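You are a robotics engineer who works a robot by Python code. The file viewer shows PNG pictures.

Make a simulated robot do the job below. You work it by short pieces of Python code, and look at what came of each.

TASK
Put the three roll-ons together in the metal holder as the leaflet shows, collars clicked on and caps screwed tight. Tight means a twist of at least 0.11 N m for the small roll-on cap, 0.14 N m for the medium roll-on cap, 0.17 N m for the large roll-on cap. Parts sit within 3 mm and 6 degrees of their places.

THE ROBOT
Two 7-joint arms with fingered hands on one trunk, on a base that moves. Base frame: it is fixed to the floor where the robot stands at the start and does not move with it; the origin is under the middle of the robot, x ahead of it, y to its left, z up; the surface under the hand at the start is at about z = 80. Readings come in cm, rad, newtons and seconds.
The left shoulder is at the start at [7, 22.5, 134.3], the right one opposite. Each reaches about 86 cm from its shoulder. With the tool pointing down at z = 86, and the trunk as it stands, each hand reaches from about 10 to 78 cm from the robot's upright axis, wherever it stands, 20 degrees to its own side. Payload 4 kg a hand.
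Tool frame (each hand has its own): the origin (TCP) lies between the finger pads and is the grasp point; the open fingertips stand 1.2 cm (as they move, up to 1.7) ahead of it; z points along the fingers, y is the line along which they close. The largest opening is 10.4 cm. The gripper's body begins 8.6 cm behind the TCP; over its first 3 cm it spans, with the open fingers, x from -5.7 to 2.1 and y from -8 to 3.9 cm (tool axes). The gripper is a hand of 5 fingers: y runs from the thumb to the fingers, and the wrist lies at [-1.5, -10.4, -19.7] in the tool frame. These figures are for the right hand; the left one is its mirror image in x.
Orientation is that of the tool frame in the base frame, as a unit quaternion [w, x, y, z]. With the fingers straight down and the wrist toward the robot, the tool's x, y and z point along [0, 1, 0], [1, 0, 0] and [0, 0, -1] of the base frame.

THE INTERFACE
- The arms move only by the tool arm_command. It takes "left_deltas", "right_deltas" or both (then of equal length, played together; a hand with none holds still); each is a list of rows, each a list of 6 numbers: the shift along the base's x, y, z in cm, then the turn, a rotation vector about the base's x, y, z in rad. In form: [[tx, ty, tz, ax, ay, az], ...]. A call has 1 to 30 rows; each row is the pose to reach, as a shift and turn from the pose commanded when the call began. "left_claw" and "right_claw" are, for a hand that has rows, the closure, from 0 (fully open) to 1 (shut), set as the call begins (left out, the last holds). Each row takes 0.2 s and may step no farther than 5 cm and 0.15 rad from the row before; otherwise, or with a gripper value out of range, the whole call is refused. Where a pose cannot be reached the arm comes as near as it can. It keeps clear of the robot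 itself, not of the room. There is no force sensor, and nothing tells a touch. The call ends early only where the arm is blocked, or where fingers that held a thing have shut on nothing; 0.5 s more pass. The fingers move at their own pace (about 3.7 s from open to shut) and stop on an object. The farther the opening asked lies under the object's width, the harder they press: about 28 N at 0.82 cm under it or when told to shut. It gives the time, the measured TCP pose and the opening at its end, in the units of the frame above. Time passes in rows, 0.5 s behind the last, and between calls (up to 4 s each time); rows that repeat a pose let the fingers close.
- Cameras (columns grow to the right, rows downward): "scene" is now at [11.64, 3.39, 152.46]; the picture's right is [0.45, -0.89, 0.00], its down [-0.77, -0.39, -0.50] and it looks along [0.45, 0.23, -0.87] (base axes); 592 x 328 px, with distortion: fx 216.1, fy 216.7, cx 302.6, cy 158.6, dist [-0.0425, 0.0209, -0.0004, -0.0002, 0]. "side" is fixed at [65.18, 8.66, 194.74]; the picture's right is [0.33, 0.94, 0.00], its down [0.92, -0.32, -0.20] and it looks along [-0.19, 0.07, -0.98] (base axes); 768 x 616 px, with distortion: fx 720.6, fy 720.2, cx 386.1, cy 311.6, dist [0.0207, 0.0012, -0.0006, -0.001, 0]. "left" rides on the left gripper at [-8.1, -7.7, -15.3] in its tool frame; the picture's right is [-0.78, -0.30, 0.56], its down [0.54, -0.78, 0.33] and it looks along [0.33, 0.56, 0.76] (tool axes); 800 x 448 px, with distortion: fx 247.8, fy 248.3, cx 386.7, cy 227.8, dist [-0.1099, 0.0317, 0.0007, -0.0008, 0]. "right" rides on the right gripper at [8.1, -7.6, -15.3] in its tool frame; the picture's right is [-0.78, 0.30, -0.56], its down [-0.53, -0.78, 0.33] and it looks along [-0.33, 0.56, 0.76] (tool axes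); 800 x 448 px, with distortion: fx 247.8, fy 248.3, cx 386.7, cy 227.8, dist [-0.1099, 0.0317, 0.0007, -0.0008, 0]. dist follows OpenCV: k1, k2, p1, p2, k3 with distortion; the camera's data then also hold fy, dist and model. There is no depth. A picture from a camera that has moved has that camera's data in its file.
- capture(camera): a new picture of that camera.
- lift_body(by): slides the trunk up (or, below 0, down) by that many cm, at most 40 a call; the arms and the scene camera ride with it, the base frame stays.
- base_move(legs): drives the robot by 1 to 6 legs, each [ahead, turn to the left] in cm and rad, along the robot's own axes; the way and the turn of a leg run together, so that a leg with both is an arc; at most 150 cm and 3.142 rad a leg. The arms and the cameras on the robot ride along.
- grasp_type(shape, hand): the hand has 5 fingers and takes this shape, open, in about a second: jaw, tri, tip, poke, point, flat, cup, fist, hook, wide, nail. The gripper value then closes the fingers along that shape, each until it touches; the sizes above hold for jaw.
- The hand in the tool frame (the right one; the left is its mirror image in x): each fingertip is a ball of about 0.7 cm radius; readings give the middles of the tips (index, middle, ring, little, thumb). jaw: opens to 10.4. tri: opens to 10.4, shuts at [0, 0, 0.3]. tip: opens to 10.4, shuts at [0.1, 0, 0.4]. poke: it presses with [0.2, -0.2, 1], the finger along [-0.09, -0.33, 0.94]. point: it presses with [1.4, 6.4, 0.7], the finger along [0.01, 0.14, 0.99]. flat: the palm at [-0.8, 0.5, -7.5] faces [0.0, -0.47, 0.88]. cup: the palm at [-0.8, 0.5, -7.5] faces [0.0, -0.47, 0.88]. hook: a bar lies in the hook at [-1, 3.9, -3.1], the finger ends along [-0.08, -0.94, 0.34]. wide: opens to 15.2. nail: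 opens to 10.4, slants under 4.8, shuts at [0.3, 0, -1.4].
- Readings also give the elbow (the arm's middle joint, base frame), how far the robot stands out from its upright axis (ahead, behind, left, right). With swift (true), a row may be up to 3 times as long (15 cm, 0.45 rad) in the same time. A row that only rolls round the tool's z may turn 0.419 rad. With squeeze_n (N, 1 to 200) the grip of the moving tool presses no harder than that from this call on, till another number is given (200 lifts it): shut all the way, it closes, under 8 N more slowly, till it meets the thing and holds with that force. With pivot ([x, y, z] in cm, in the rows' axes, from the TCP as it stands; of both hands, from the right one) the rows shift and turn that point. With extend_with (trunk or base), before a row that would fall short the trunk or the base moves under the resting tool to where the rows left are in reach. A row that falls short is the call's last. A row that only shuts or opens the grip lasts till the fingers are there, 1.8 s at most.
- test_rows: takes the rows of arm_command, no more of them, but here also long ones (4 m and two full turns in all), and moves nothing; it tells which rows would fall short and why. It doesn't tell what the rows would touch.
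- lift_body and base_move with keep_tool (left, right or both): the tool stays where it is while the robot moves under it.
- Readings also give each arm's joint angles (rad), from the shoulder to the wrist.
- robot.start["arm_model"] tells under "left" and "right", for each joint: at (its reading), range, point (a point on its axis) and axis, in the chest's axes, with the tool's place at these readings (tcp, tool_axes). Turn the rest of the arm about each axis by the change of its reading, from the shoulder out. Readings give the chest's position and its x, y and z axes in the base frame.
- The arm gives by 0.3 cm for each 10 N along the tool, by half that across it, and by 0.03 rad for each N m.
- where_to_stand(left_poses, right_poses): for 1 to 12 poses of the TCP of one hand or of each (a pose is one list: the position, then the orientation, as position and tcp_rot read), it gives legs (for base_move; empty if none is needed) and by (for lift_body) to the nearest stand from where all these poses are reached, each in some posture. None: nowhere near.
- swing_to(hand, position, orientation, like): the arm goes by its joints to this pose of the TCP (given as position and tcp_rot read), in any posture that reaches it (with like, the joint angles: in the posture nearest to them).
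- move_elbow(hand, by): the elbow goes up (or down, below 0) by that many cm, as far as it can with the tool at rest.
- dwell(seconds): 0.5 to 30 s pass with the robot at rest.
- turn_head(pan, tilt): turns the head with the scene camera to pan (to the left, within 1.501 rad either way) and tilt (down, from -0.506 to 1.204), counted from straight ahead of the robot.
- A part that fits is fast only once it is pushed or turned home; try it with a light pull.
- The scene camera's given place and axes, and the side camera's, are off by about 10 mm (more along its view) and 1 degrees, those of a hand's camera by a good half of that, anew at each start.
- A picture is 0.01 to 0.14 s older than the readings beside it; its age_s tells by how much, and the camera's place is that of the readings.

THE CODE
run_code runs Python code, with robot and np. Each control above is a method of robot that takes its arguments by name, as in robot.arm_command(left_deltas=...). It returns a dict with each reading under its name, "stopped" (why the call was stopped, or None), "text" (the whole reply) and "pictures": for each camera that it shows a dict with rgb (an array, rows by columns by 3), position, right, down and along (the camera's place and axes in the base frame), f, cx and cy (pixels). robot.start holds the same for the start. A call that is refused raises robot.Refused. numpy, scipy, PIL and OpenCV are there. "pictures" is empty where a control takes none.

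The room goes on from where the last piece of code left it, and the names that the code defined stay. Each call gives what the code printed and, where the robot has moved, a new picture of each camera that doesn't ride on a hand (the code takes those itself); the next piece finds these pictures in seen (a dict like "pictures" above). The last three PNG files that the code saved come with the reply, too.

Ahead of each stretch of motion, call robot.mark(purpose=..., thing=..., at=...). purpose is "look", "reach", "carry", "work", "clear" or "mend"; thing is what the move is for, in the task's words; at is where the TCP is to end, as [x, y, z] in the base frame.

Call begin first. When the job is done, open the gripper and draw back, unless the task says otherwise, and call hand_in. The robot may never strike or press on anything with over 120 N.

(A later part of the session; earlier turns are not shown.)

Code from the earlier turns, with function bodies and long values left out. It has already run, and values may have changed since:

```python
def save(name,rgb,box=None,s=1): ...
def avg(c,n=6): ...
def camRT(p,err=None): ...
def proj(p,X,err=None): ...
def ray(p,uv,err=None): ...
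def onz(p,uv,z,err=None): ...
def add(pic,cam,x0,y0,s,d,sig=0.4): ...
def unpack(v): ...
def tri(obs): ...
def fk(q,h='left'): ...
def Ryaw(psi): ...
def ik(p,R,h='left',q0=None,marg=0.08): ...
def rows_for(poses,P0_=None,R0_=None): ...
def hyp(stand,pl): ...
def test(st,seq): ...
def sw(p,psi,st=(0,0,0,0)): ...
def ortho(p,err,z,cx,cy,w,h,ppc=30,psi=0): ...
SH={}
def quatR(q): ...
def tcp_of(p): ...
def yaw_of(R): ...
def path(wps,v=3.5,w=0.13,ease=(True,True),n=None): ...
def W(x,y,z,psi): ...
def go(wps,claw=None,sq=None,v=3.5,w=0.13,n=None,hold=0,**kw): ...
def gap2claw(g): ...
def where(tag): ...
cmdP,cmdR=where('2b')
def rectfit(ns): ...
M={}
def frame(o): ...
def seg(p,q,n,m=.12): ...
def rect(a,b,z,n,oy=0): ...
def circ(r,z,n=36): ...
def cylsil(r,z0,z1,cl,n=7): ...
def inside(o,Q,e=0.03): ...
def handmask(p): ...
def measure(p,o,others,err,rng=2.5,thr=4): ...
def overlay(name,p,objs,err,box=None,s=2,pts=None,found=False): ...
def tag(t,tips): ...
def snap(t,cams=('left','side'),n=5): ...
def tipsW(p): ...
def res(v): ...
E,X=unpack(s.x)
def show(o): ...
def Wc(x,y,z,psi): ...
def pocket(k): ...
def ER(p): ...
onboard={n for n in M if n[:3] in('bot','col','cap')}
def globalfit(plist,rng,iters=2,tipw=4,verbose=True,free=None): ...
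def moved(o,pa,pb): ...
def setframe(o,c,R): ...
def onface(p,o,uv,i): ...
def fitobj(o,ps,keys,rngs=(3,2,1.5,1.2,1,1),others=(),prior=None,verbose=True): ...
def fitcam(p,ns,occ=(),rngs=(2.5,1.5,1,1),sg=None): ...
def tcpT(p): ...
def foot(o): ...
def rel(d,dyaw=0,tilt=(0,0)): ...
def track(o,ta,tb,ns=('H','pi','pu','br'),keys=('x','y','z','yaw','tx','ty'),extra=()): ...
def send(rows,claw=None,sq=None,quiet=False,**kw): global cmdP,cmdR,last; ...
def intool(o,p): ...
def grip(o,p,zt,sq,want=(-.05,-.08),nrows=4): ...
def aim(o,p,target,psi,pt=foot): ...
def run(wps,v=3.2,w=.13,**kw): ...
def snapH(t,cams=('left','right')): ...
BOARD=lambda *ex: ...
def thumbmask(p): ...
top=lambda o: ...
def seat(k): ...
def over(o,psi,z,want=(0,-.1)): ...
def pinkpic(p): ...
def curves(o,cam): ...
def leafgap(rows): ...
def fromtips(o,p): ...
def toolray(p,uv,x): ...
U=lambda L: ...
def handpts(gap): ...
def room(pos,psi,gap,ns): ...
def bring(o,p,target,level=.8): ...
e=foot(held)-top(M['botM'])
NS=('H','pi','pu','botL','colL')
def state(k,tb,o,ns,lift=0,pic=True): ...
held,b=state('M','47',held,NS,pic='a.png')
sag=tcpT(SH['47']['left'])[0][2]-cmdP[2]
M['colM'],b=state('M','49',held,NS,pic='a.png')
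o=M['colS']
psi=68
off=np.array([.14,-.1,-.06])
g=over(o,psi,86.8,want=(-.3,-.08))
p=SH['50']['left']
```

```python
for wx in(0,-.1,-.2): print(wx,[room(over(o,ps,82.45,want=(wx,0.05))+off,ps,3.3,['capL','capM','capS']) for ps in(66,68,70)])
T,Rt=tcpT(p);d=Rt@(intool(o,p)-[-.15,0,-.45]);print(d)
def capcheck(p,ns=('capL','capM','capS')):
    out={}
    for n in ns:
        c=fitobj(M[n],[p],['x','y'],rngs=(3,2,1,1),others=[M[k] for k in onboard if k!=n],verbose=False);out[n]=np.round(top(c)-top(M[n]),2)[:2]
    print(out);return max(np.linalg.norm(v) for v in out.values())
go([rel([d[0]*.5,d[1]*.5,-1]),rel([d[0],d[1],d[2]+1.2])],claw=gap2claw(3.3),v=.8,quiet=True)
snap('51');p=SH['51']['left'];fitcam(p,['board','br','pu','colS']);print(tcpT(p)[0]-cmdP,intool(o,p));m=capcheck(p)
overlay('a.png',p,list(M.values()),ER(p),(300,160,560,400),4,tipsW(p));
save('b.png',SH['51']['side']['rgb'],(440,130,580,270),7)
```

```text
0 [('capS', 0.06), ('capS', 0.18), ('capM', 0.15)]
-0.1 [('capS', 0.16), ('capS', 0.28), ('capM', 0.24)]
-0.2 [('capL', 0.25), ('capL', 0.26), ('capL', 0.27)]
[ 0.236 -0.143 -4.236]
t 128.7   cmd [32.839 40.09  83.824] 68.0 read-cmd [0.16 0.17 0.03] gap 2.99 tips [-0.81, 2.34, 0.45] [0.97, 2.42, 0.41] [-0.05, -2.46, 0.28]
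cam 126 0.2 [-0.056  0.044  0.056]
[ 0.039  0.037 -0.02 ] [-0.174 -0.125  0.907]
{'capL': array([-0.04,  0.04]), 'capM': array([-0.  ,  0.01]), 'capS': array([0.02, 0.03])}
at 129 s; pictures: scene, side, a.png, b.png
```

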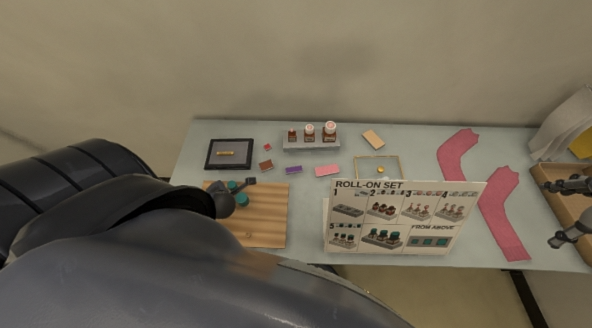

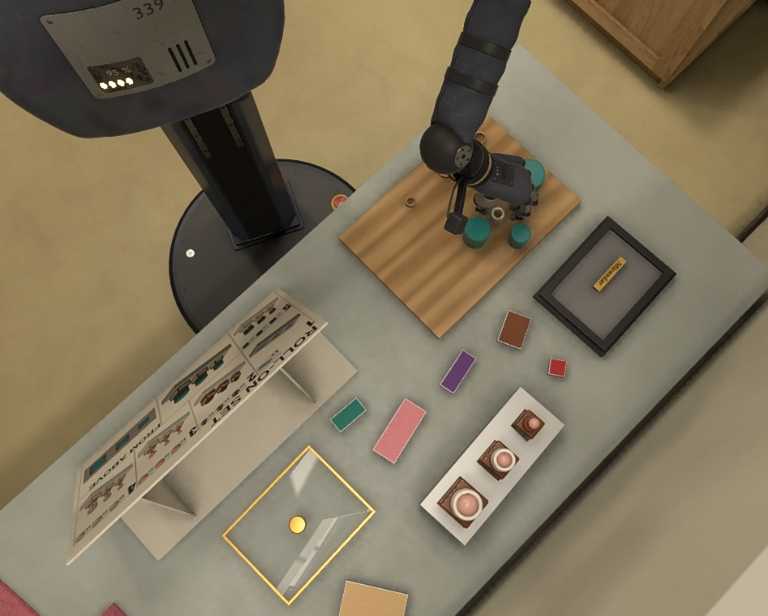

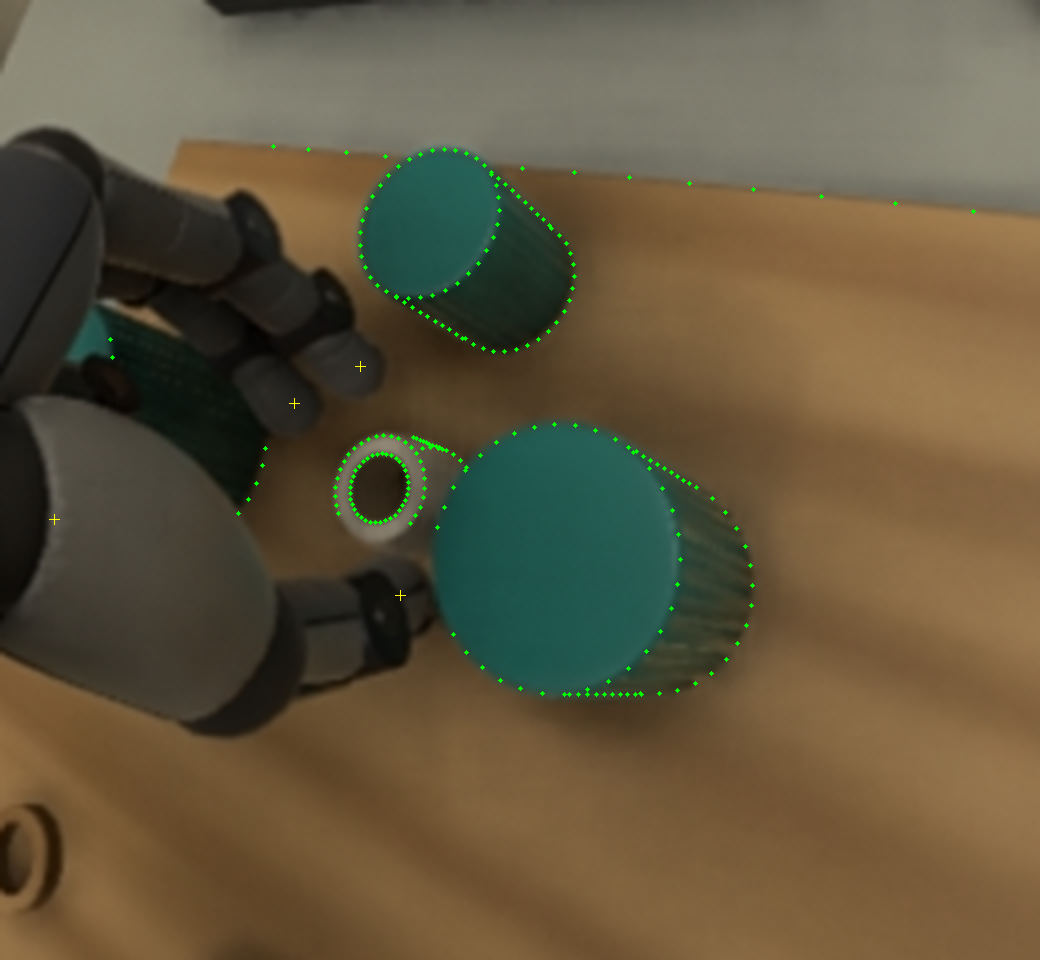

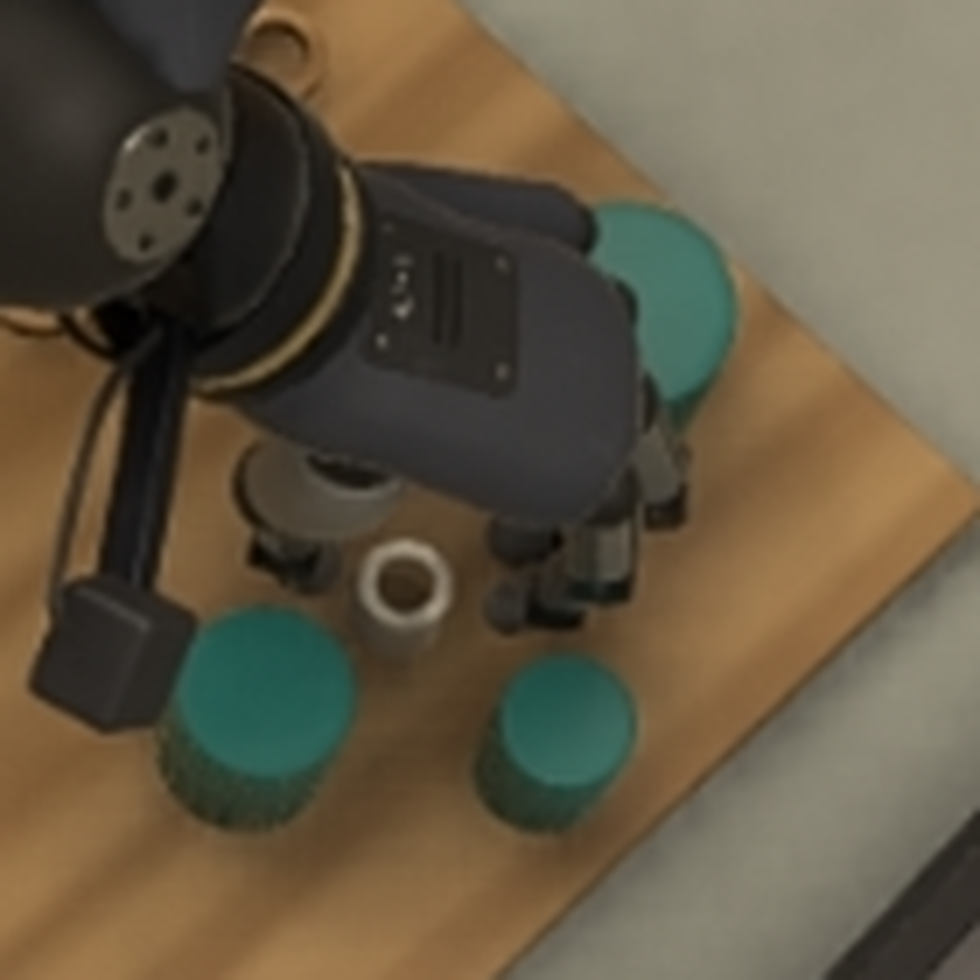

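```python
T,Rt=tcpT(p);d=Rt@(intool(o,p)-[-.03,-.03,-.5]);print(d)
go([rel(d)],v=.7,quiet=True)
snap('52');p=SH['52']['left'];fitcam(p,['board','br','pu','colS','capM','capS']);print(tcpT(p)[0]-cmdP,intool(o,p));m=capcheck(p)
assert m<.2 and np.abs(intool(o,p)-[0,0,-.5]).max()<.25
send([[0]*6],claw=1,sq=22,quiet=True)
snap('53');p=SH['53']['left'];fitcam(p,BOARD('colS'));thumbmask(p)
held=fitobj(fromtips(o,p),[p],['x','y','z','tx','ty'],rngs=(2,1.5,1,1,1),others=[M['capM']],prior=dict(z=.05,tx=.05,ty=.05));print(intool(held,p),(foot(held)-tcpT(p)[0])@tcpT(p)[1])
overlay('b.png',p,[held,M['capM'],M['capS']],ER(p),(330,210,470,350),7,tipsW(p));
```

```text
[ 0.097 -0.143 -1.407]
t 129.9   cmd [32.936 39.948 82.416] 68.0 read-cmd [0.15 0.17 0.02] gap 2.99 tips [-0.81, 2.34, 0.45] [0.97, 2.42, 0.41] [-0.05, -2.46, 0.28]
cam 210 0.25 [-0.086  0.001  0.034]
[ 0.04   0.053 -0.07 ] [-0.034 -0.046 -0.549]
{'capL': array([-0.14, -0.  ]), 'capM': array([0.  , 0.01]), 'capS': array([0.01, 0.01])}
t 131.4   cmd [32.936 39.948 82.416] 68.0 read-cmd [0.14 0.15 0.04] gap 1.42 tips [-0.94, 1.4, 0.43] [0.83, 1.39, 0.39] [0.04, -1.62, 0.24]
cam 145 0.3 [-0.078  0.008  0.01 ]
fit [(70, 0.1)] {'x': (33.06, 0.018), 'y': (39.988, 0.035), 'z': (82.902, 0.049), 'tx': (0.015, 0.019), 'ty': (0.037, 0.012)}
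[-0.072  0.022 -0.566] [0.005 0.026 1.359]
at 131 s; pictures: scene, side, b.png
```

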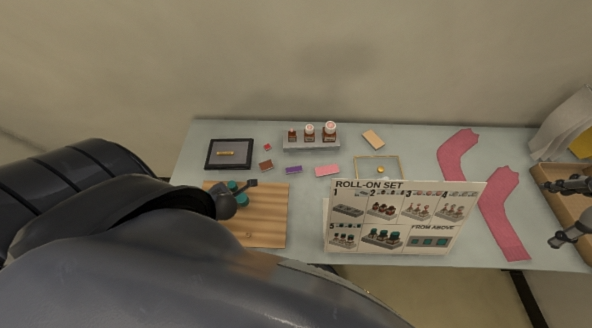

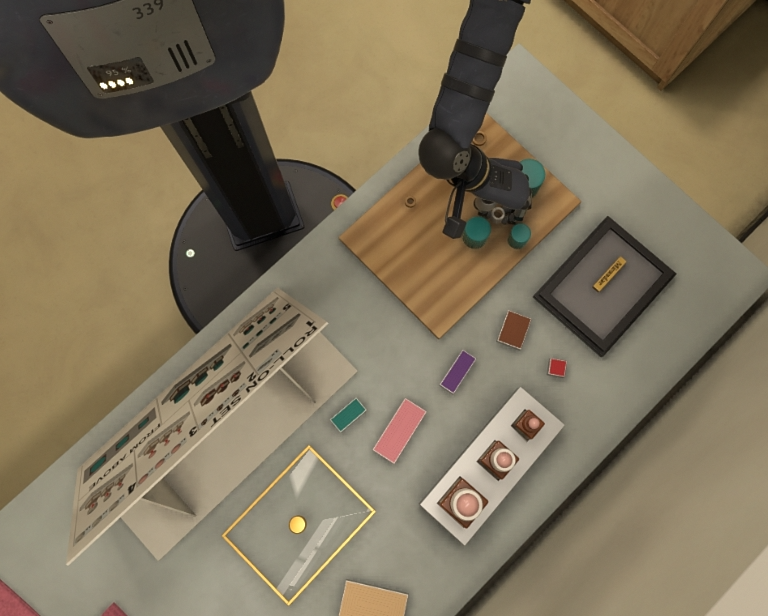

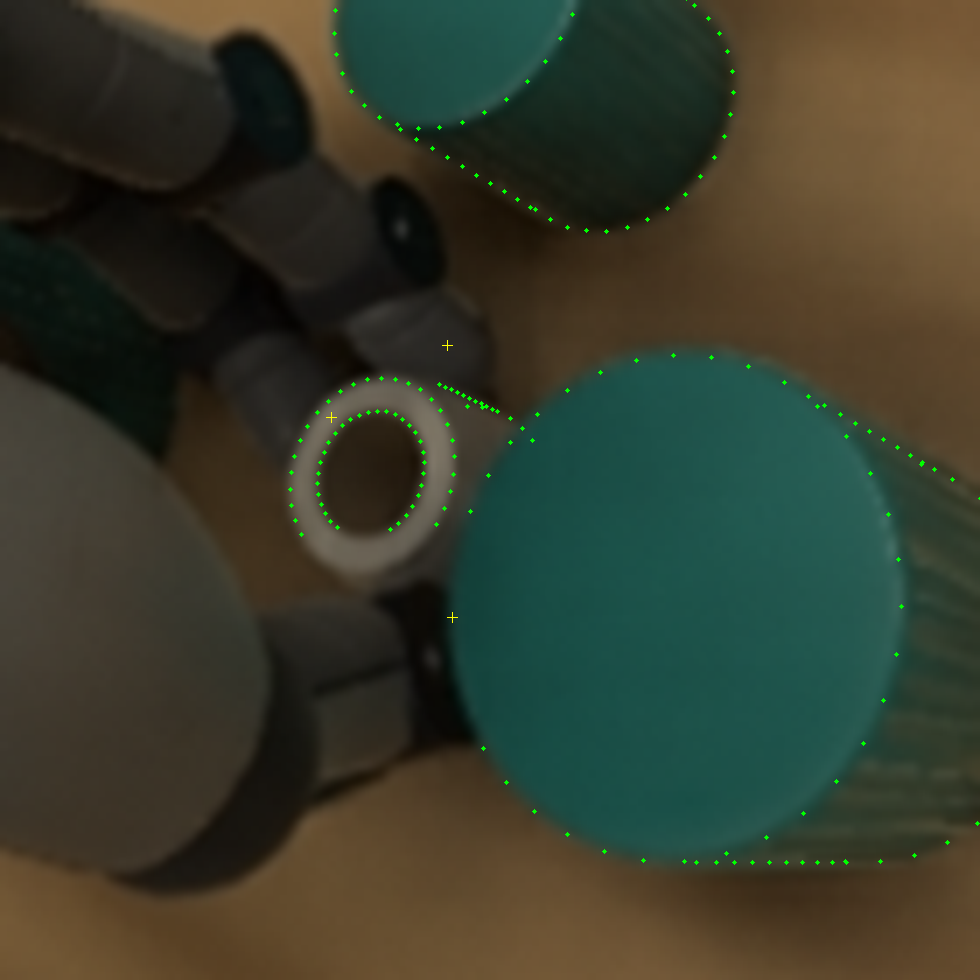

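```python
onboard.discard('colS')
OFFH=np.array([.05,.05,-.02])
held=dict(held,tx=held['tx']*.5,ty=held['ty']*.5)
g=aim(held,p,top(M['botS'])+[0,0,1.6],30);print(g)
robot.mark(purpose='carry',thing='small roll-on collar',at=[g[0],g[1],g[2]-2.4])
wps=[rel([0,0,5.5]),W(37.5,39,91,63),W(61.5,33,95,33),W(g[0],g[1],g[2]+1.6,30),W(*g,30)]
run(wps,v=2.9)
NS=('H','pi','pu','botL','colL','botM','colM')
p=snapH('54');thumbmask(p)
def track(o,ta,tb,ns,tp=.015):
    p=SH[tb]['left'];o=moved(o,SH[ta]['left'],p);p0=tcpT(p)[0]
    fitcam(p,ns,[o]);o=dict(o);d=tcpT(p)[0]-p0;o['x']+=d[0];o['y']+=d[1];o['z']+=d[2]
    o=fitobj(o,[p],['x','y','z','tx','ty'],rngs=(2,1.5,1,1,1),others=[M['H']],prior=dict(x=.2,y=.2,z=.08,tx=tp,ty=tp))
    T,Rt=tcpT(p);print('tcp',T,'off cmd',T-cmdP,'in tool',(frame(o)[0]-T)@Rt)
    return o
held=track(held,'53','54',NS,.05);print(foot(held)-top(M['botS']))
b=fitobj(M['botS'],[p,SH['53']['side'],SH['33']['left']],['x','y','z','yaw'],rngs=(1.5,1,1),others=[M['H'],held,M['balS']]);print(top(M['botS']))
overlay('a.png',p,[M['H'],M['botM'],M['colM'],M['botS'],M['balS'],held],ER(p),(340,170,520,340),7,tipsW(p));
```

```text
[66.738 31.398 91.958]
t 135.5   cmd [66.738 31.398 91.958] 30.0 read-cmd [0.35 0.13 0.04] gap 1.16 tips [-1.08, 1.29, 0.34] [1.04, 1.34, 0.44] [0.04, -1.62, 0.24]
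   q [0.419, 0.628, -0.717, 1.475, 0.145, -1.15, 1.187] elbow [29.72, 40.85, 116.66] chest z 141.31
cam 422 0.2 [0.004 0.044 0.015]
fit [(69, 0.1)] {'x': (66.958, 0.019), 'y': (31.399, 0.053), 'z': (92.479, 0.066), 'tx': (0.016, 0.021), 'ty': (0.009, 0.019)}
tcp [66.885 31.484 91.939] off cmd [ 0.147  0.085 -0.019] in tool [-0.11   0.022 -0.54 ]
[ 0.114 -0.003  1.575]
fit [(74, 0.3), (13, 0.4), (62, 0.3)] {'x': (66.888, 0.017), 'y': (31.505, 0.035), 'z': (88.854, 0.068), 'yaw': (29.295, 0.438)}
[66.827 31.432 88.978]
at 136 s; pictures: scene, side, a.png
```

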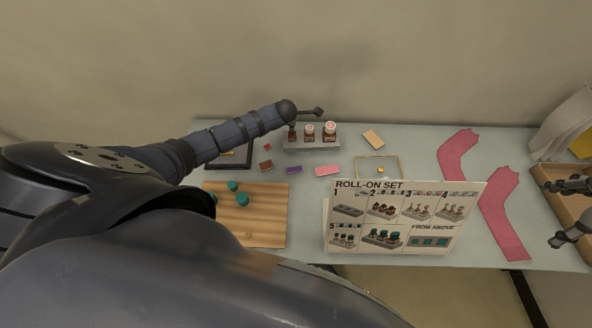

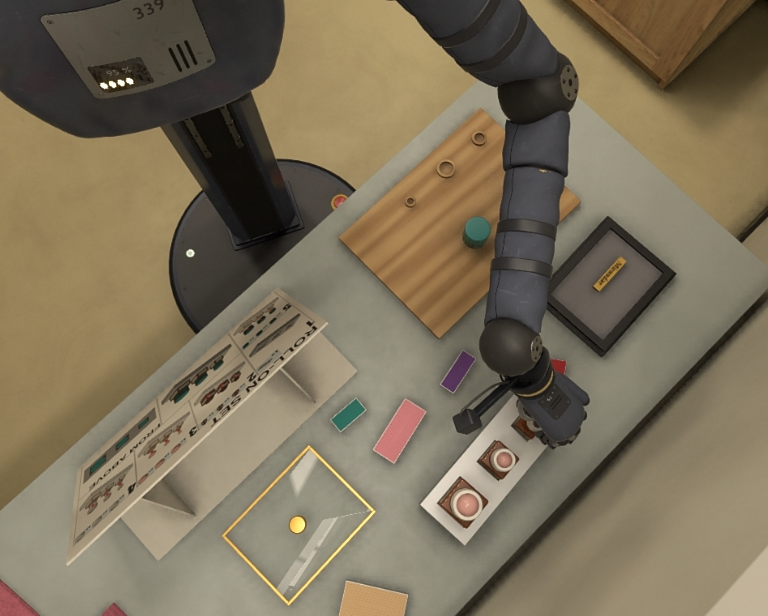

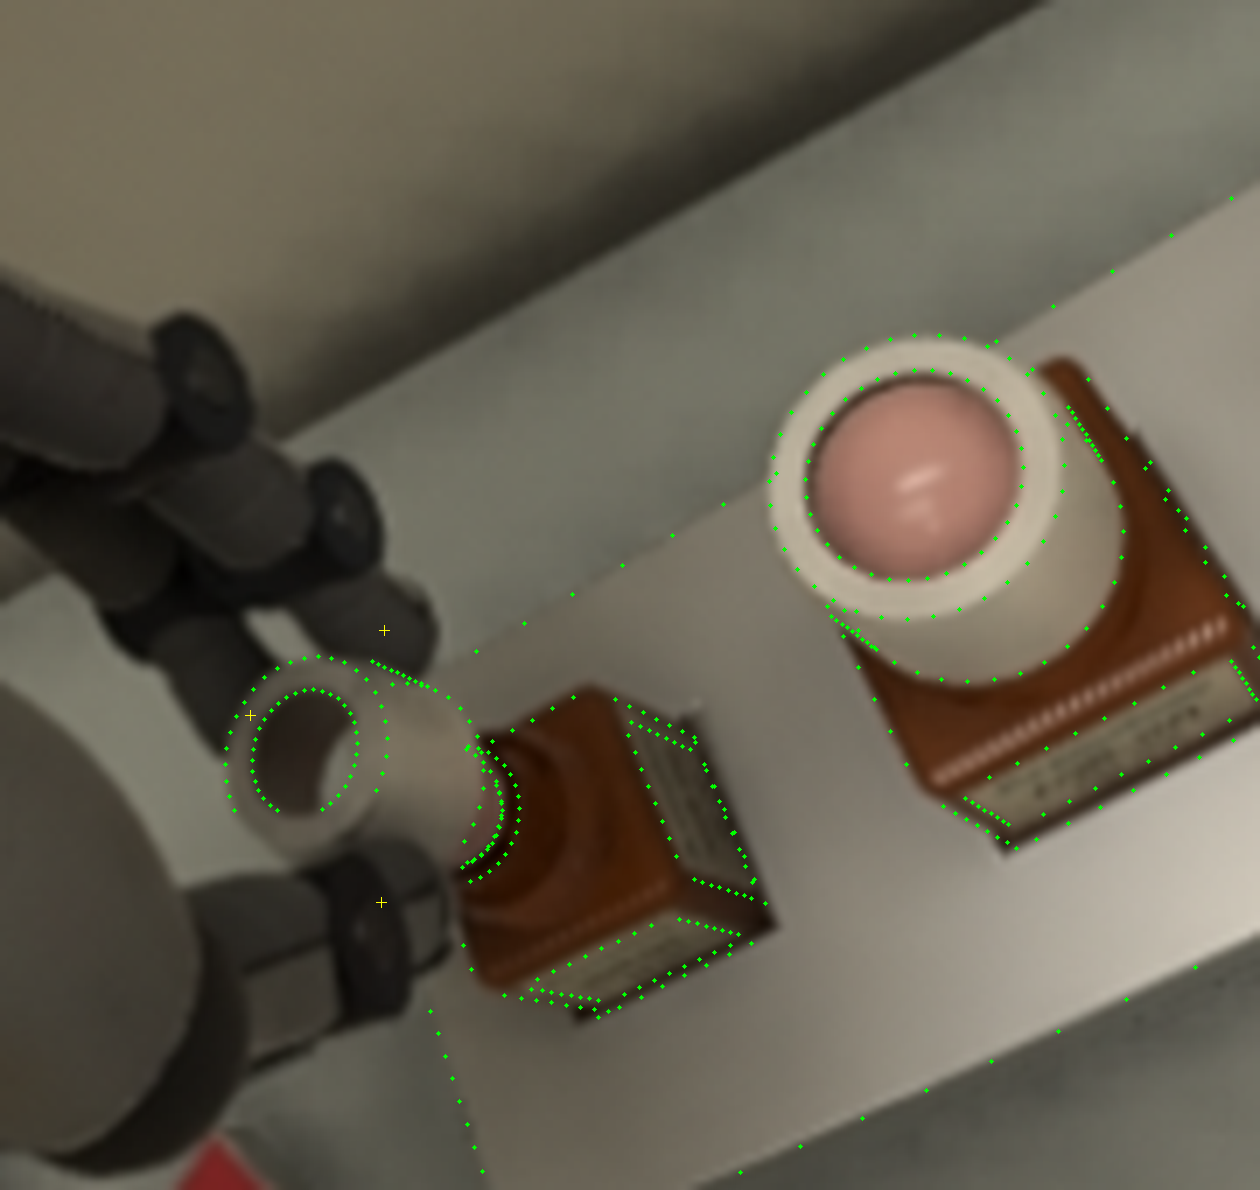

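```python
M['botS']=dict(M['botS'],x=66.845,y=31.44,yaw=28.8)
go([rel([-.09,0,-.5]),rel([-.09,0,-1.35])],v=.7,quiet=True)
p=snapH('55');thumbmask(p);held=track(held,'54','55',NS,.02);e=foot(held)-top(M['botS']);print(e)
overlay('a.png',p,[M['H'],M['botM'],M['colM'],M['botS'],M['balS'],held],ER(p),(340,190,500,340),6,tipsW(p));
```

```text
t 136.9   cmd [66.648 31.398 90.608] 30.0 read-cmd [ 0.09  0.07 -0.08] gap 1.17 tips [-0.95, 1.3, 0.38] [0.98, 1.28, 0.39] [-0.19, -1.62, 0.3]
cam 415 0.3 [-0.028  0.031 -0.038]
fit [(70, 0.1)] {'x': (66.814, 0.018), 'y': (31.368, 0.048), 'z': (91.132, 0.065), 'tx': (0.021, 0.012), 'ty': (0.022, 0.014)}
tcp [66.732 31.448 90.592] off cmd [ 0.084  0.05  -0.016] in tool [-0.11   0.032 -0.54 ]
[-0.073 -0.031  0.229]
at 137 s; pictures: scene, side, a.png
```

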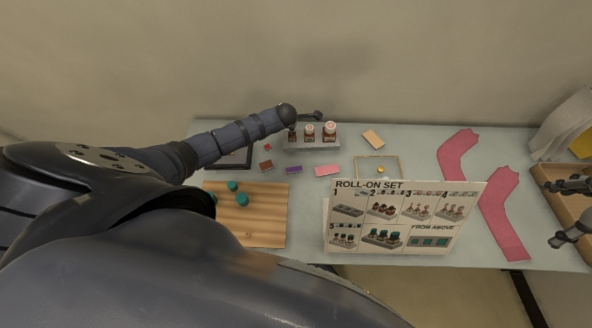

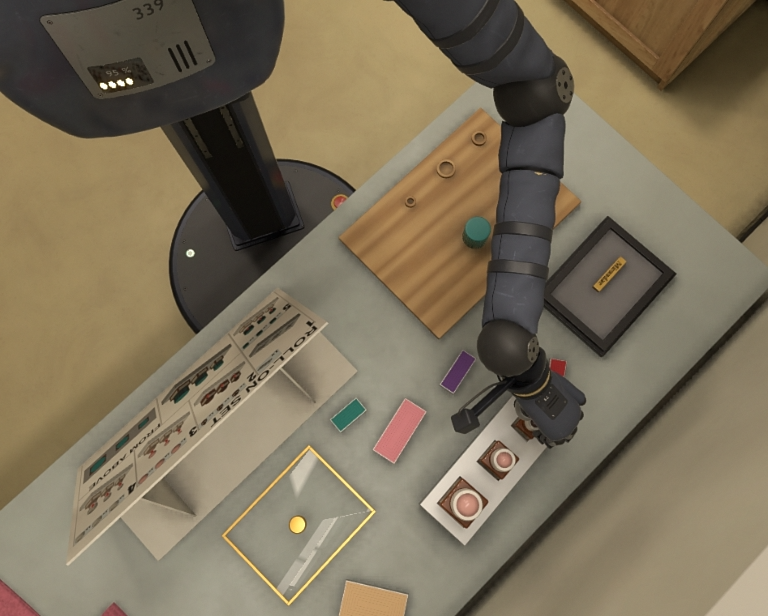

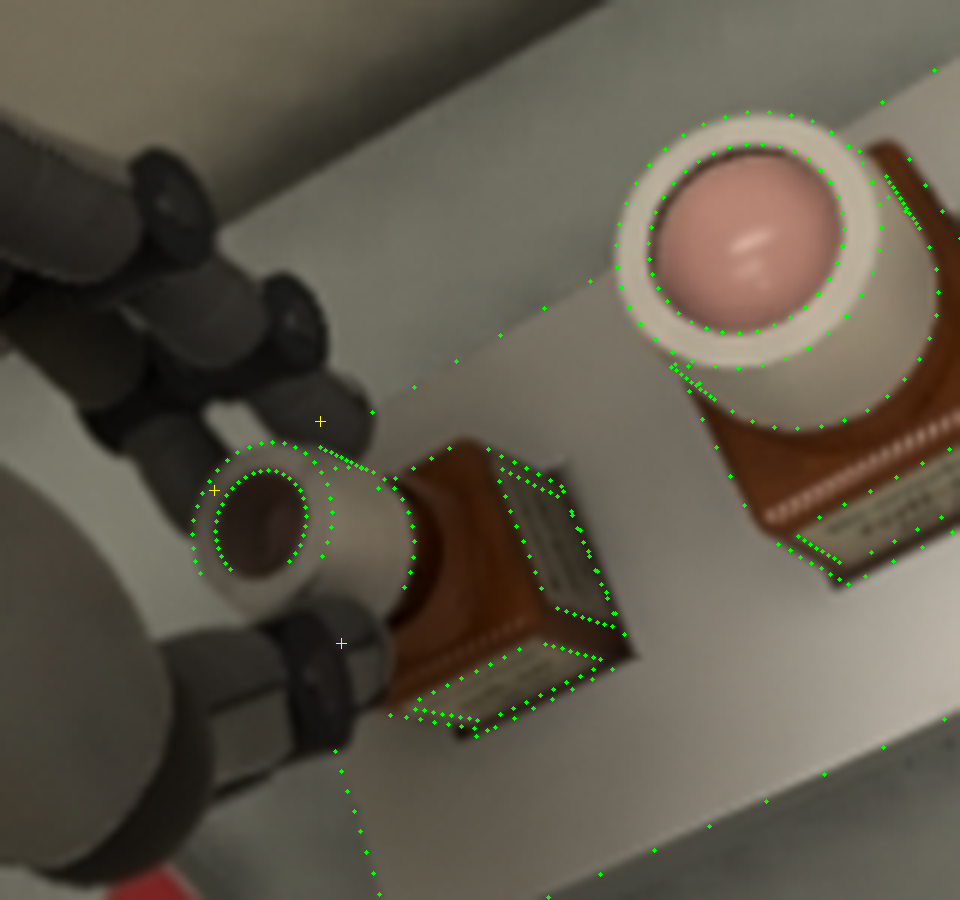

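```python
robot.mark(purpose='work',thing='small roll-on collar',at=[66.7,31.4,89.5])
go([rel([.06,.02,-.15]),rel([.06,.02,-.7])],n=3,quiet=True)
p=snapH('56');thumbmask(p);held=track(held,'55','56',NS,.02);e=foot(held)-top(M['botS']);print(e)
assert e[2]<-.25
go([rel([0,0,-.95])],v=.4,quiet=True)
held,b=state('S','57',held,NS,pic='a.png')
sag=tcpT(SH['57']['left'])[0][2]-cmdP[2]
if sag<.75 and abs(foot(held)[2]-M['botS']['z']+.8)<.15:
    go([rel([0,0,sag+.6])],n=4,quiet=True)
    h2,b2=state('S','58',held,NS,lift=.5,pic='b.png')
```

```text
t 138.1   cmd [66.708 31.418 89.908] 30.0 read-cmd [ 0.19 -0.05 -0.12] gap 1.16 tips [-1.01, 1.33, 0.56] [0.97, 1.29, 0.29] [-0.19, -1.62, 0.3]
cam 414 0.3 [0.064 0.003 0.01 ]
fit [(66, 0.1)] {'x': (66.923, 0.019), 'y': (31.244, 0.05), 'z': (90.325, 0.067), 'tx': (0.038, 0.013), 'ty': (0.023, 0.013)}
tcp [66.846 31.349 89.79 ] off cmd [ 0.138 -0.069 -0.119] in tool [-0.129  0.015 -0.536]
[ 0.033 -0.122 -0.577]
t 139.4   cmd [66.708 31.418 88.958] 30.0 read-cmd [0.32 0.1  0.48] gap 1.16 tips [-0.89, 1.31, 0.55] [0.9, 1.23, 0.44] [-0.11, -1.72, 0.27]
cam 345 0.25 [-0.077  0.042 -0.007]
fit [(74, 0.2)] {'x': (66.877, 0.024), 'y': (31.372, 0.073), 'z': (90.167, 0.102), 'tx': (0.026, 0.014), 'ty': (0.007, 0.015)}
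fit [(52, 0.2)] {'x': (66.869, 0.017), 'y': (31.432, 0.049), 'z': (89.049, 0.1), 'yaw': (28.006, 0.587)}
tcp-cmd [0.171 0.061 0.518] in tool [-0.093 -0.054 -0.691] foot-neck [ 0.018 -0.019 -0.736] bottle moved [ 0.024 -0.008  0.071]
t 140.8   cmd [66.708 31.418 90.076] 30.0 read-cmd [ 0.32  0.13 -0.05] gap 1.15 tips [-0.89, 1.31, 0.55] [0.9, 1.23, 0.44] [-0.11, -1.72, 0.27]
cam 382 0.3 [ 0.008  0.03  -0.059]
fit [(74, 0.2)] {'x': (66.862, 0.023), 'y': (31.341, 0.07), 'z': (90.546, 0.097), 'tx': (0.028, 0.014), 'ty': (-0.001, 0.014)}
fit [(57, 0.1)] {'x': (66.843, 0.015), 'y': (31.436, 0.047), 'z': (89.427, 0.099), 'yaw': (27.13, 0.524)}
tcp-cmd [ 0.13   0.031 -0.105] in tool [-0.106 -0.034 -0.575] foot-neck [ 0.019 -0.044 -0.357] bottle moved [-0.002 -0.004  0.449]
at 141 s; pictures: scene, side, a.png, b.png
```

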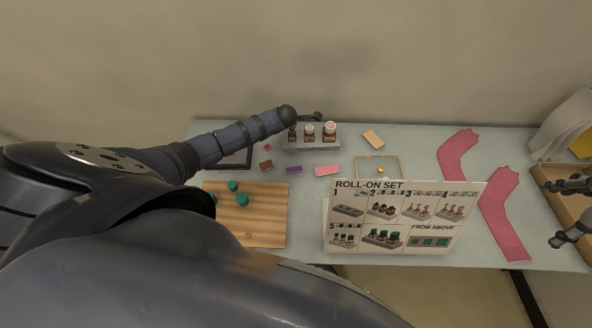

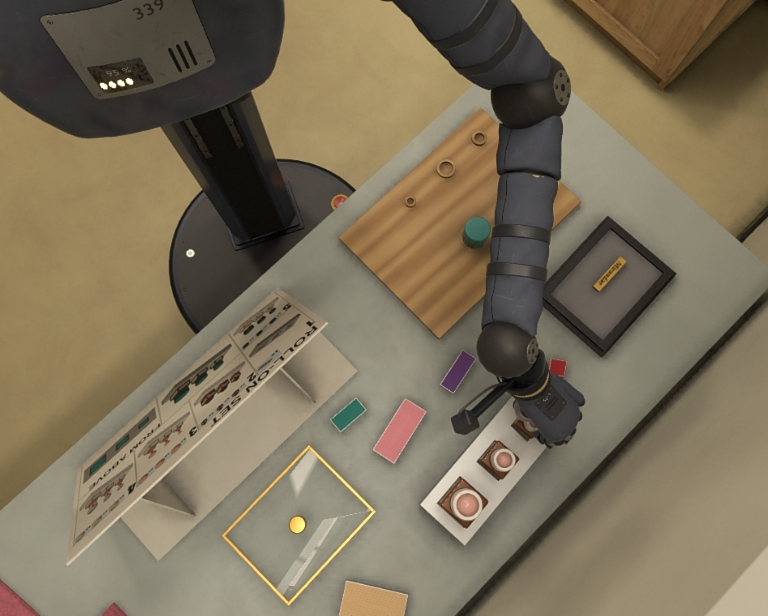

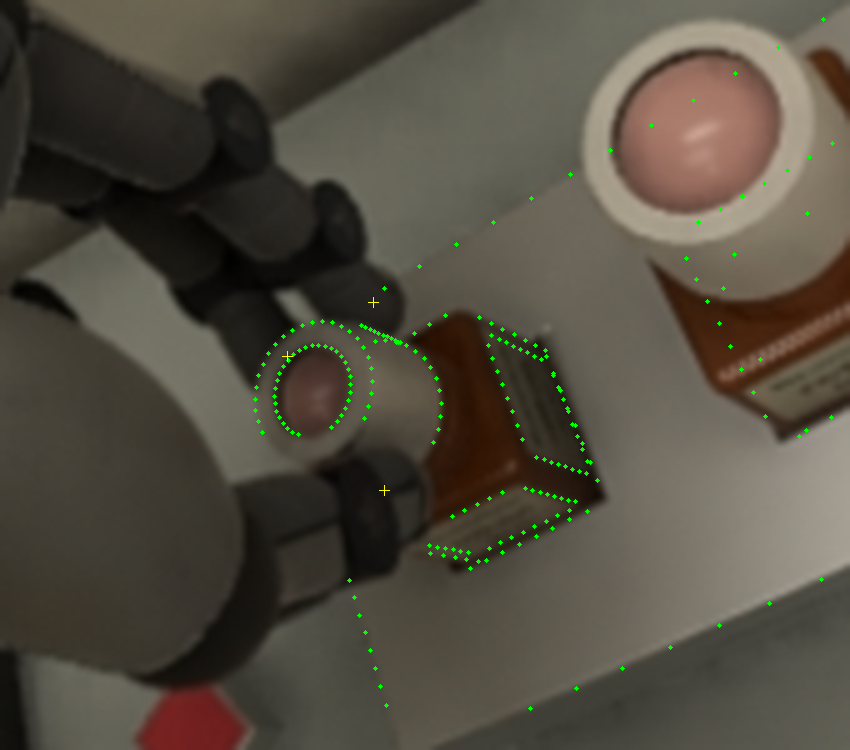

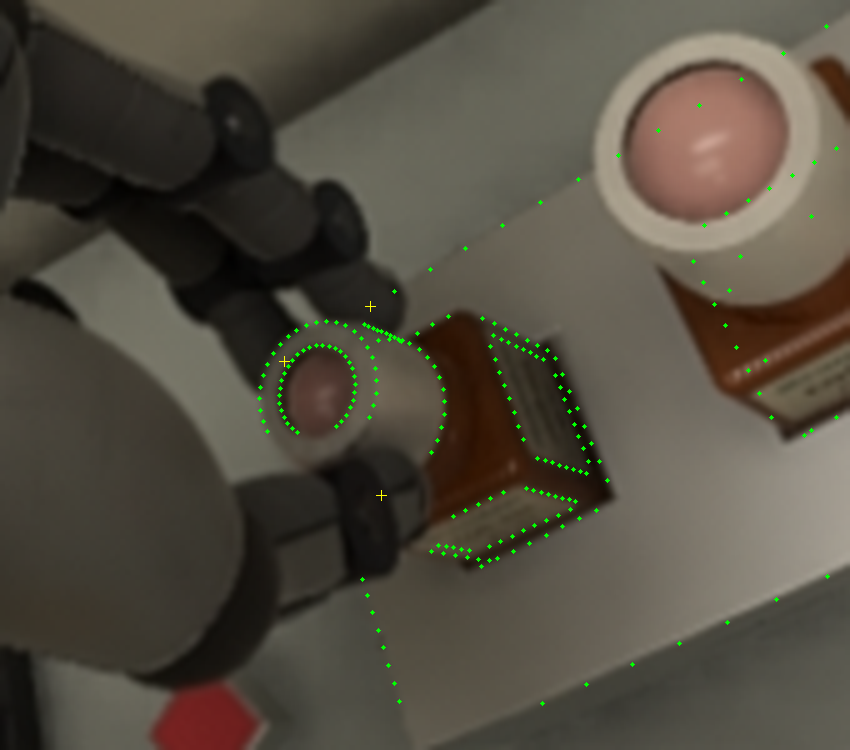

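```python
go([rel([0,.02,-.6])],n=3,quiet=True)
robot.mark(purpose='clear',thing='small roll-on collar',at=[66.7,31.4,93])
send([[0]*6],claw=gap2claw(5.0),quiet=True)
M['colS'],b=state('S','59',held,NS,pic='a.png');M['botS']=dict(b,z=M['botS']['z'])
o=M['capS'];off=np.array([.08,0,-.1])
print([(ps,room(over(o,ps,83.8)+off,ps,5,['capL','capM'])) for ps in range(0,70,10)])
psi=25;g=over(o,psi,83.85,want=(0,-.08))
robot.mark(purpose='reach',thing='small roll-on cap',at=list(g))
run([rel([0,0,3.2]),W(61,33.5,93.5,29),W(g[0]+4,g[1]-1,90.5,psi),W(g[0],g[1],87.5,psi),W(*g,psi)])
snap('60');p=SH['60']['left'];fitcam(p,BOARD());print(tcpT(p)[0]-cmdP,intool(o,p));capcheck(p);capcheck(SH['60']['side'])
overlay('b.png',p,list(M.values()),ER(p),(300,160,600,400),4,tipsW(p));
overlay('c.png',SH['60']['side'],[M[n] for n in('H','botL','botM','botS','colL','colM','colS')],E['side'],(410,380,575,550),7);
```

```text
t 141.7   cmd [66.708 31.438 89.476] 30.0 read-cmd [ 0.07 -0.03  0.04] gap 1.15 tips [-0.89, 1.31, 0.55] [0.9, 1.23, 0.44] [-0.13, -1.66, 0.22]
t 143.4   cmd [66.708 31.438 89.476] 30.0 read-cmd [ 0.17  0.09 -0.05] gap 5.02 tips [-0.93, 3.16, 0.36] [0.89, 3.23, 0.4] [0.03, -3.3, 0.35]
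cam 385 0.3 [ 0.042  0.037 -0.018]
fit [(95, 0.2)] {'x': (66.802, 0.017), 'y': (31.39, 0.061), 'z': (90.173, 0.087), 'tx': (0.024, 0.013), 'ty': (0.003, 0.011)}
fit [(54, 0.15)] {'x': (66.834, 0.018), 'y': (31.444, 0.049), 'z': (89.051, 0.098), 'yaw': (26.351, 0.592)}
tcp-cmd [ 0.096  0.071 -0.054] in tool [-0.101 -0.063 -0.751] foot-neck [-0.049 -0.003 -0.73 ] bottle moved [-0.011  0.004  0.073]
[(0, ('capL', 2.83)), (10, ('capM', 2.82)), (20, ('capM', 2.13)), (30, ('capM', 1.47)), (40, ('capM', 0.9)), (50, ('capM', 0.43)), (60, ('capM', 0.13))]
t 146.8   cmd [37.842 41.842 83.95 ] 25.0 read-cmd [ 0.06 -0.03  0.01] gap 5.02 tips [-0.93, 3.16, 0.36] [0.89, 3.23, 0.4] [0.03, -3.3, 0.35]
   q [-0.487, 1.101, -0.583, 1.822, -0.354, -0.742, 1.854] elbow [10.98, 51.45, 126.56] chest z 141.32
cam 210 0.4 [ 0.016 -0.033 -0.075]
[-0.064 -0.101 -0.029] [ 0.028  0.095 -0.725]
{'capL': array([-0.  , -0.01]), 'capM': array([-0.01,  0.02]), 'capS': array([0.04, 0.01])}
{'capL': array([-0.06,  0.  ]), 'capM': array([0.01, 0.01]), 'capS': array([-0.02, -0.01])}
at 147 s; pictures: scene, side, a.png, b.png, c.png
```

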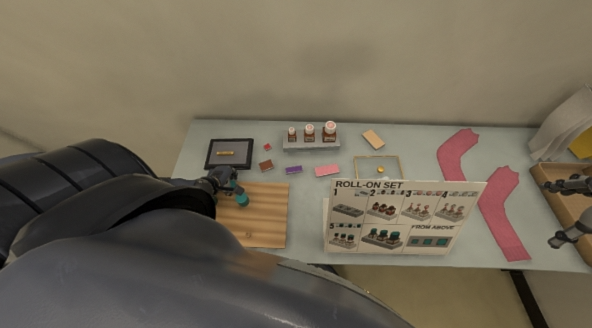

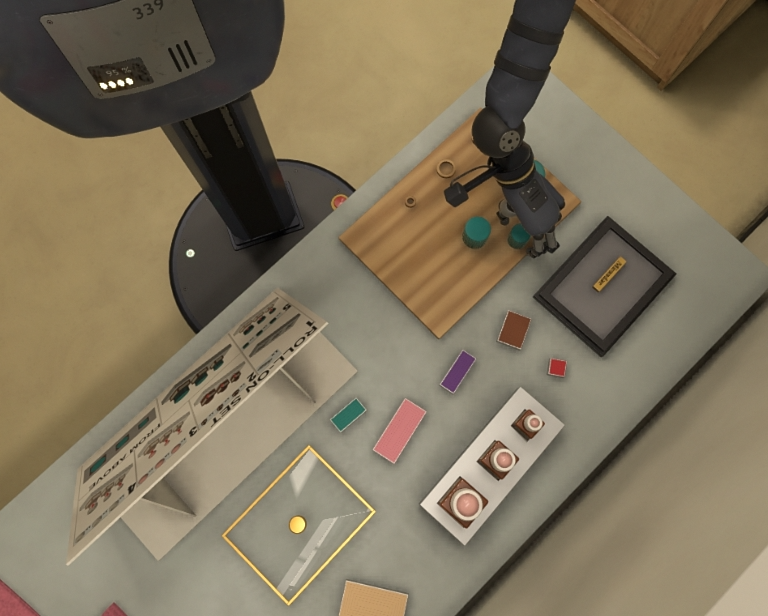

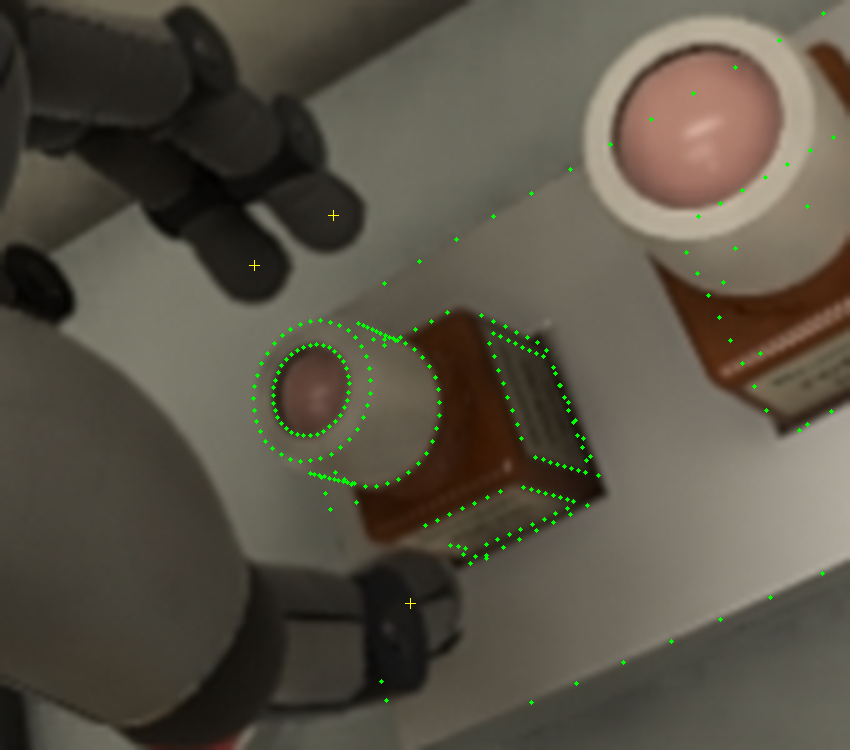

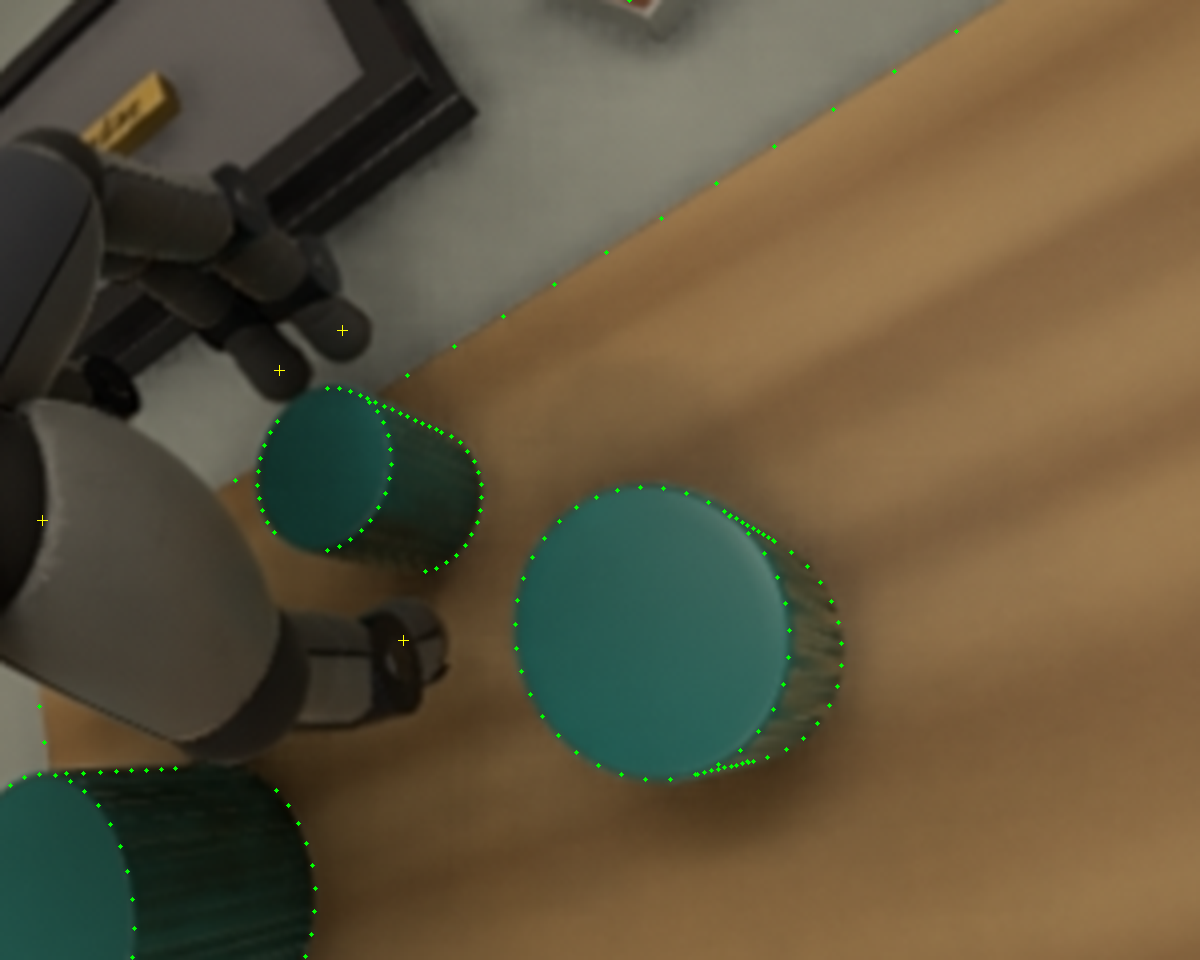

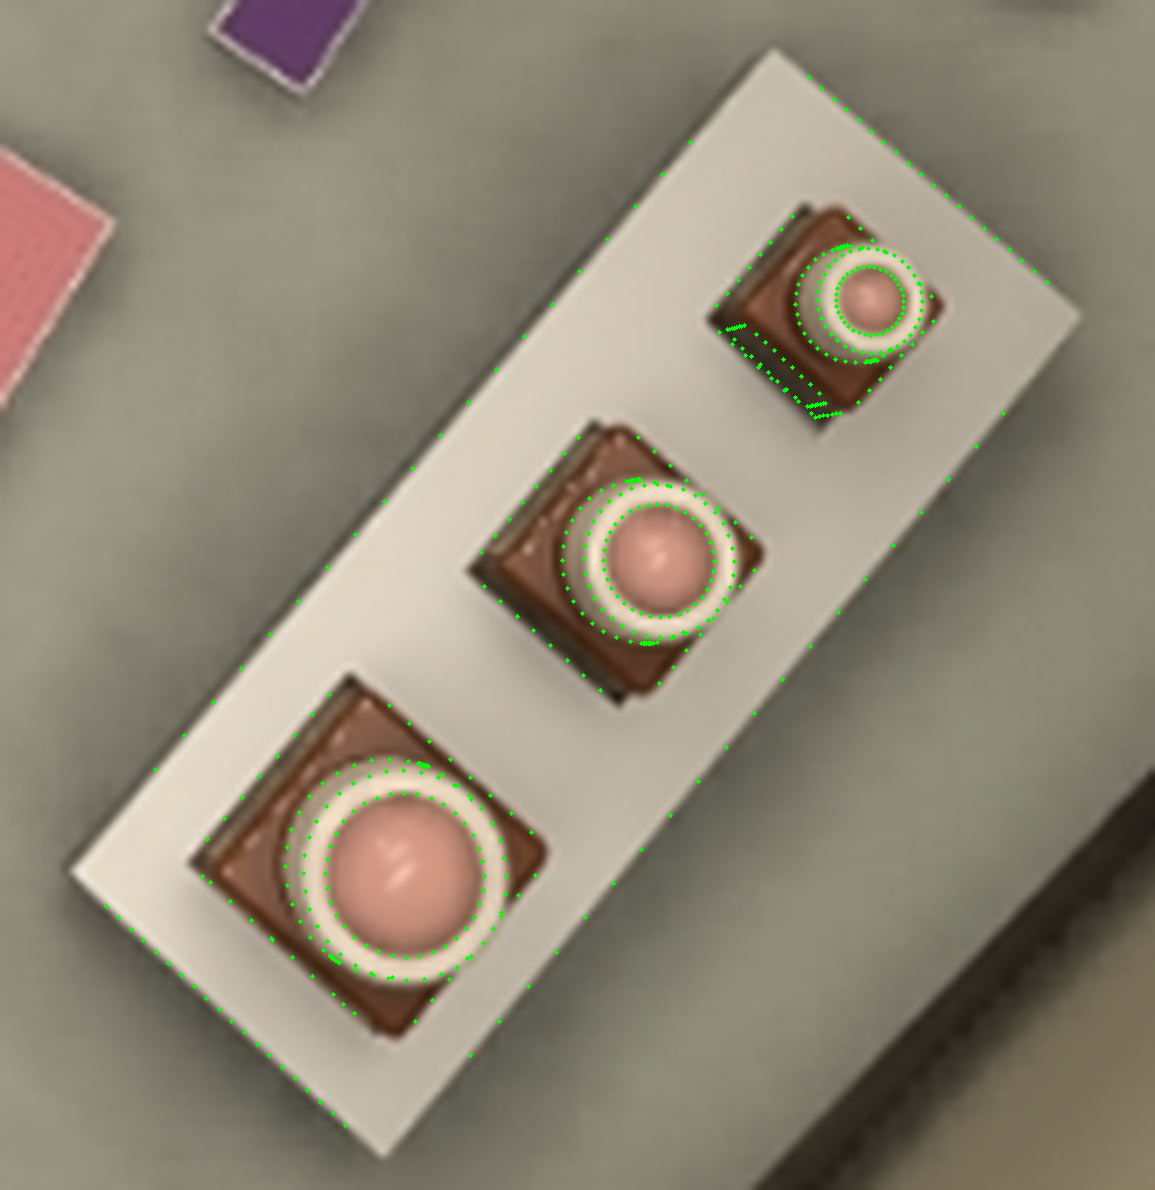

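```python
grip(o,p,-.85,18,want=(-.02,-.08))
snap('61');p=SH['61']['left'];fitcam(p,BOARD('capS'));thumbmask(p)
held=fitobj(fromtips(o,p),[p],['x','y','z','tx','ty'],rngs=(2,1.5,1,1,1),prior=dict(z=.05,tx=.05,ty=.05));print(intool(held,p),(foot(held)-tcpT(p)[0])@tcpT(p)[1])
overlay('b.png',p,[held,M['capM']],ER(p),(330,210,470,350),6,tipsW(p));
for k,z in(('S',90.5),('M',91.8),('L',93)):
    c=top(M['bot'+k])
    seq=[rel([0,0,6]),W(c[0]-6,c[1]+2,z+6,70),W(c[0],c[1],z+4,95),W(c[0],c[1],z,95)]+[W(c[0],c[1],z,a) for a in(60,20,-20,-50,-70,-80,-90,-20,40,80,95,105)]
    print(k,leafgap(rows_for(seq)),robot.test_rows(left_deltas=rows_for(seq))['text'][:260])
```

```text
t 148.1   cmd [37.98  41.96  83.825] 25.0 read-cmd [-0.01  0.03 -0.  ] gap 2.61 tips [-0.88, 1.98, 0.38] [0.89, 2.05, 0.39] [-0.01, -2.23, 0.28]
cam 163 0.4 [ 0.011 -0.037 -0.026]
fit [(42, 0.2)] {'x': (38.038, 0.028), 'y': (41.837, 0.035), 'z': (84.675, 0.045), 'tx': (0.005, 0.008), 'ty': (0.009, 0.012)}
[-0.086 -0.034 -0.879] [-0.043 -0.066  2.806]
S 16.30013485671384 every row is in reach
left fingertips at the last pose, as now bent (base frame): [[67.4, 33.6, 90.1], [65.6, 33.2, 90.1], [64.8, 30.1, 96.0], [63.7, 29.7, 96.7], [67.6, 29.2, 90.2]]
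M 14.956181890079744 every row is in reach
left fingertips at the last pose, as now bent (base frame): [[70.8, 27.4, 91.4], [69.1, 26.9, 91.4], [68.2, 23.9, 97.3], [67.1, 23.5, 98.0], [71.1, 23.0, 91.5]]
L 15.371700508633094 left hand would fall short: row 4, 11, 15, 16 (row 4: the arm is stretched; short by 2.7 cm and 0.0 rad; the last pose is in reach with the trunk moved by -10.0 cm; with extend_with the robot looks for a place from which the rows are in reach)
left fingertips
at 148 s; pictures: scene, side, b.png
```

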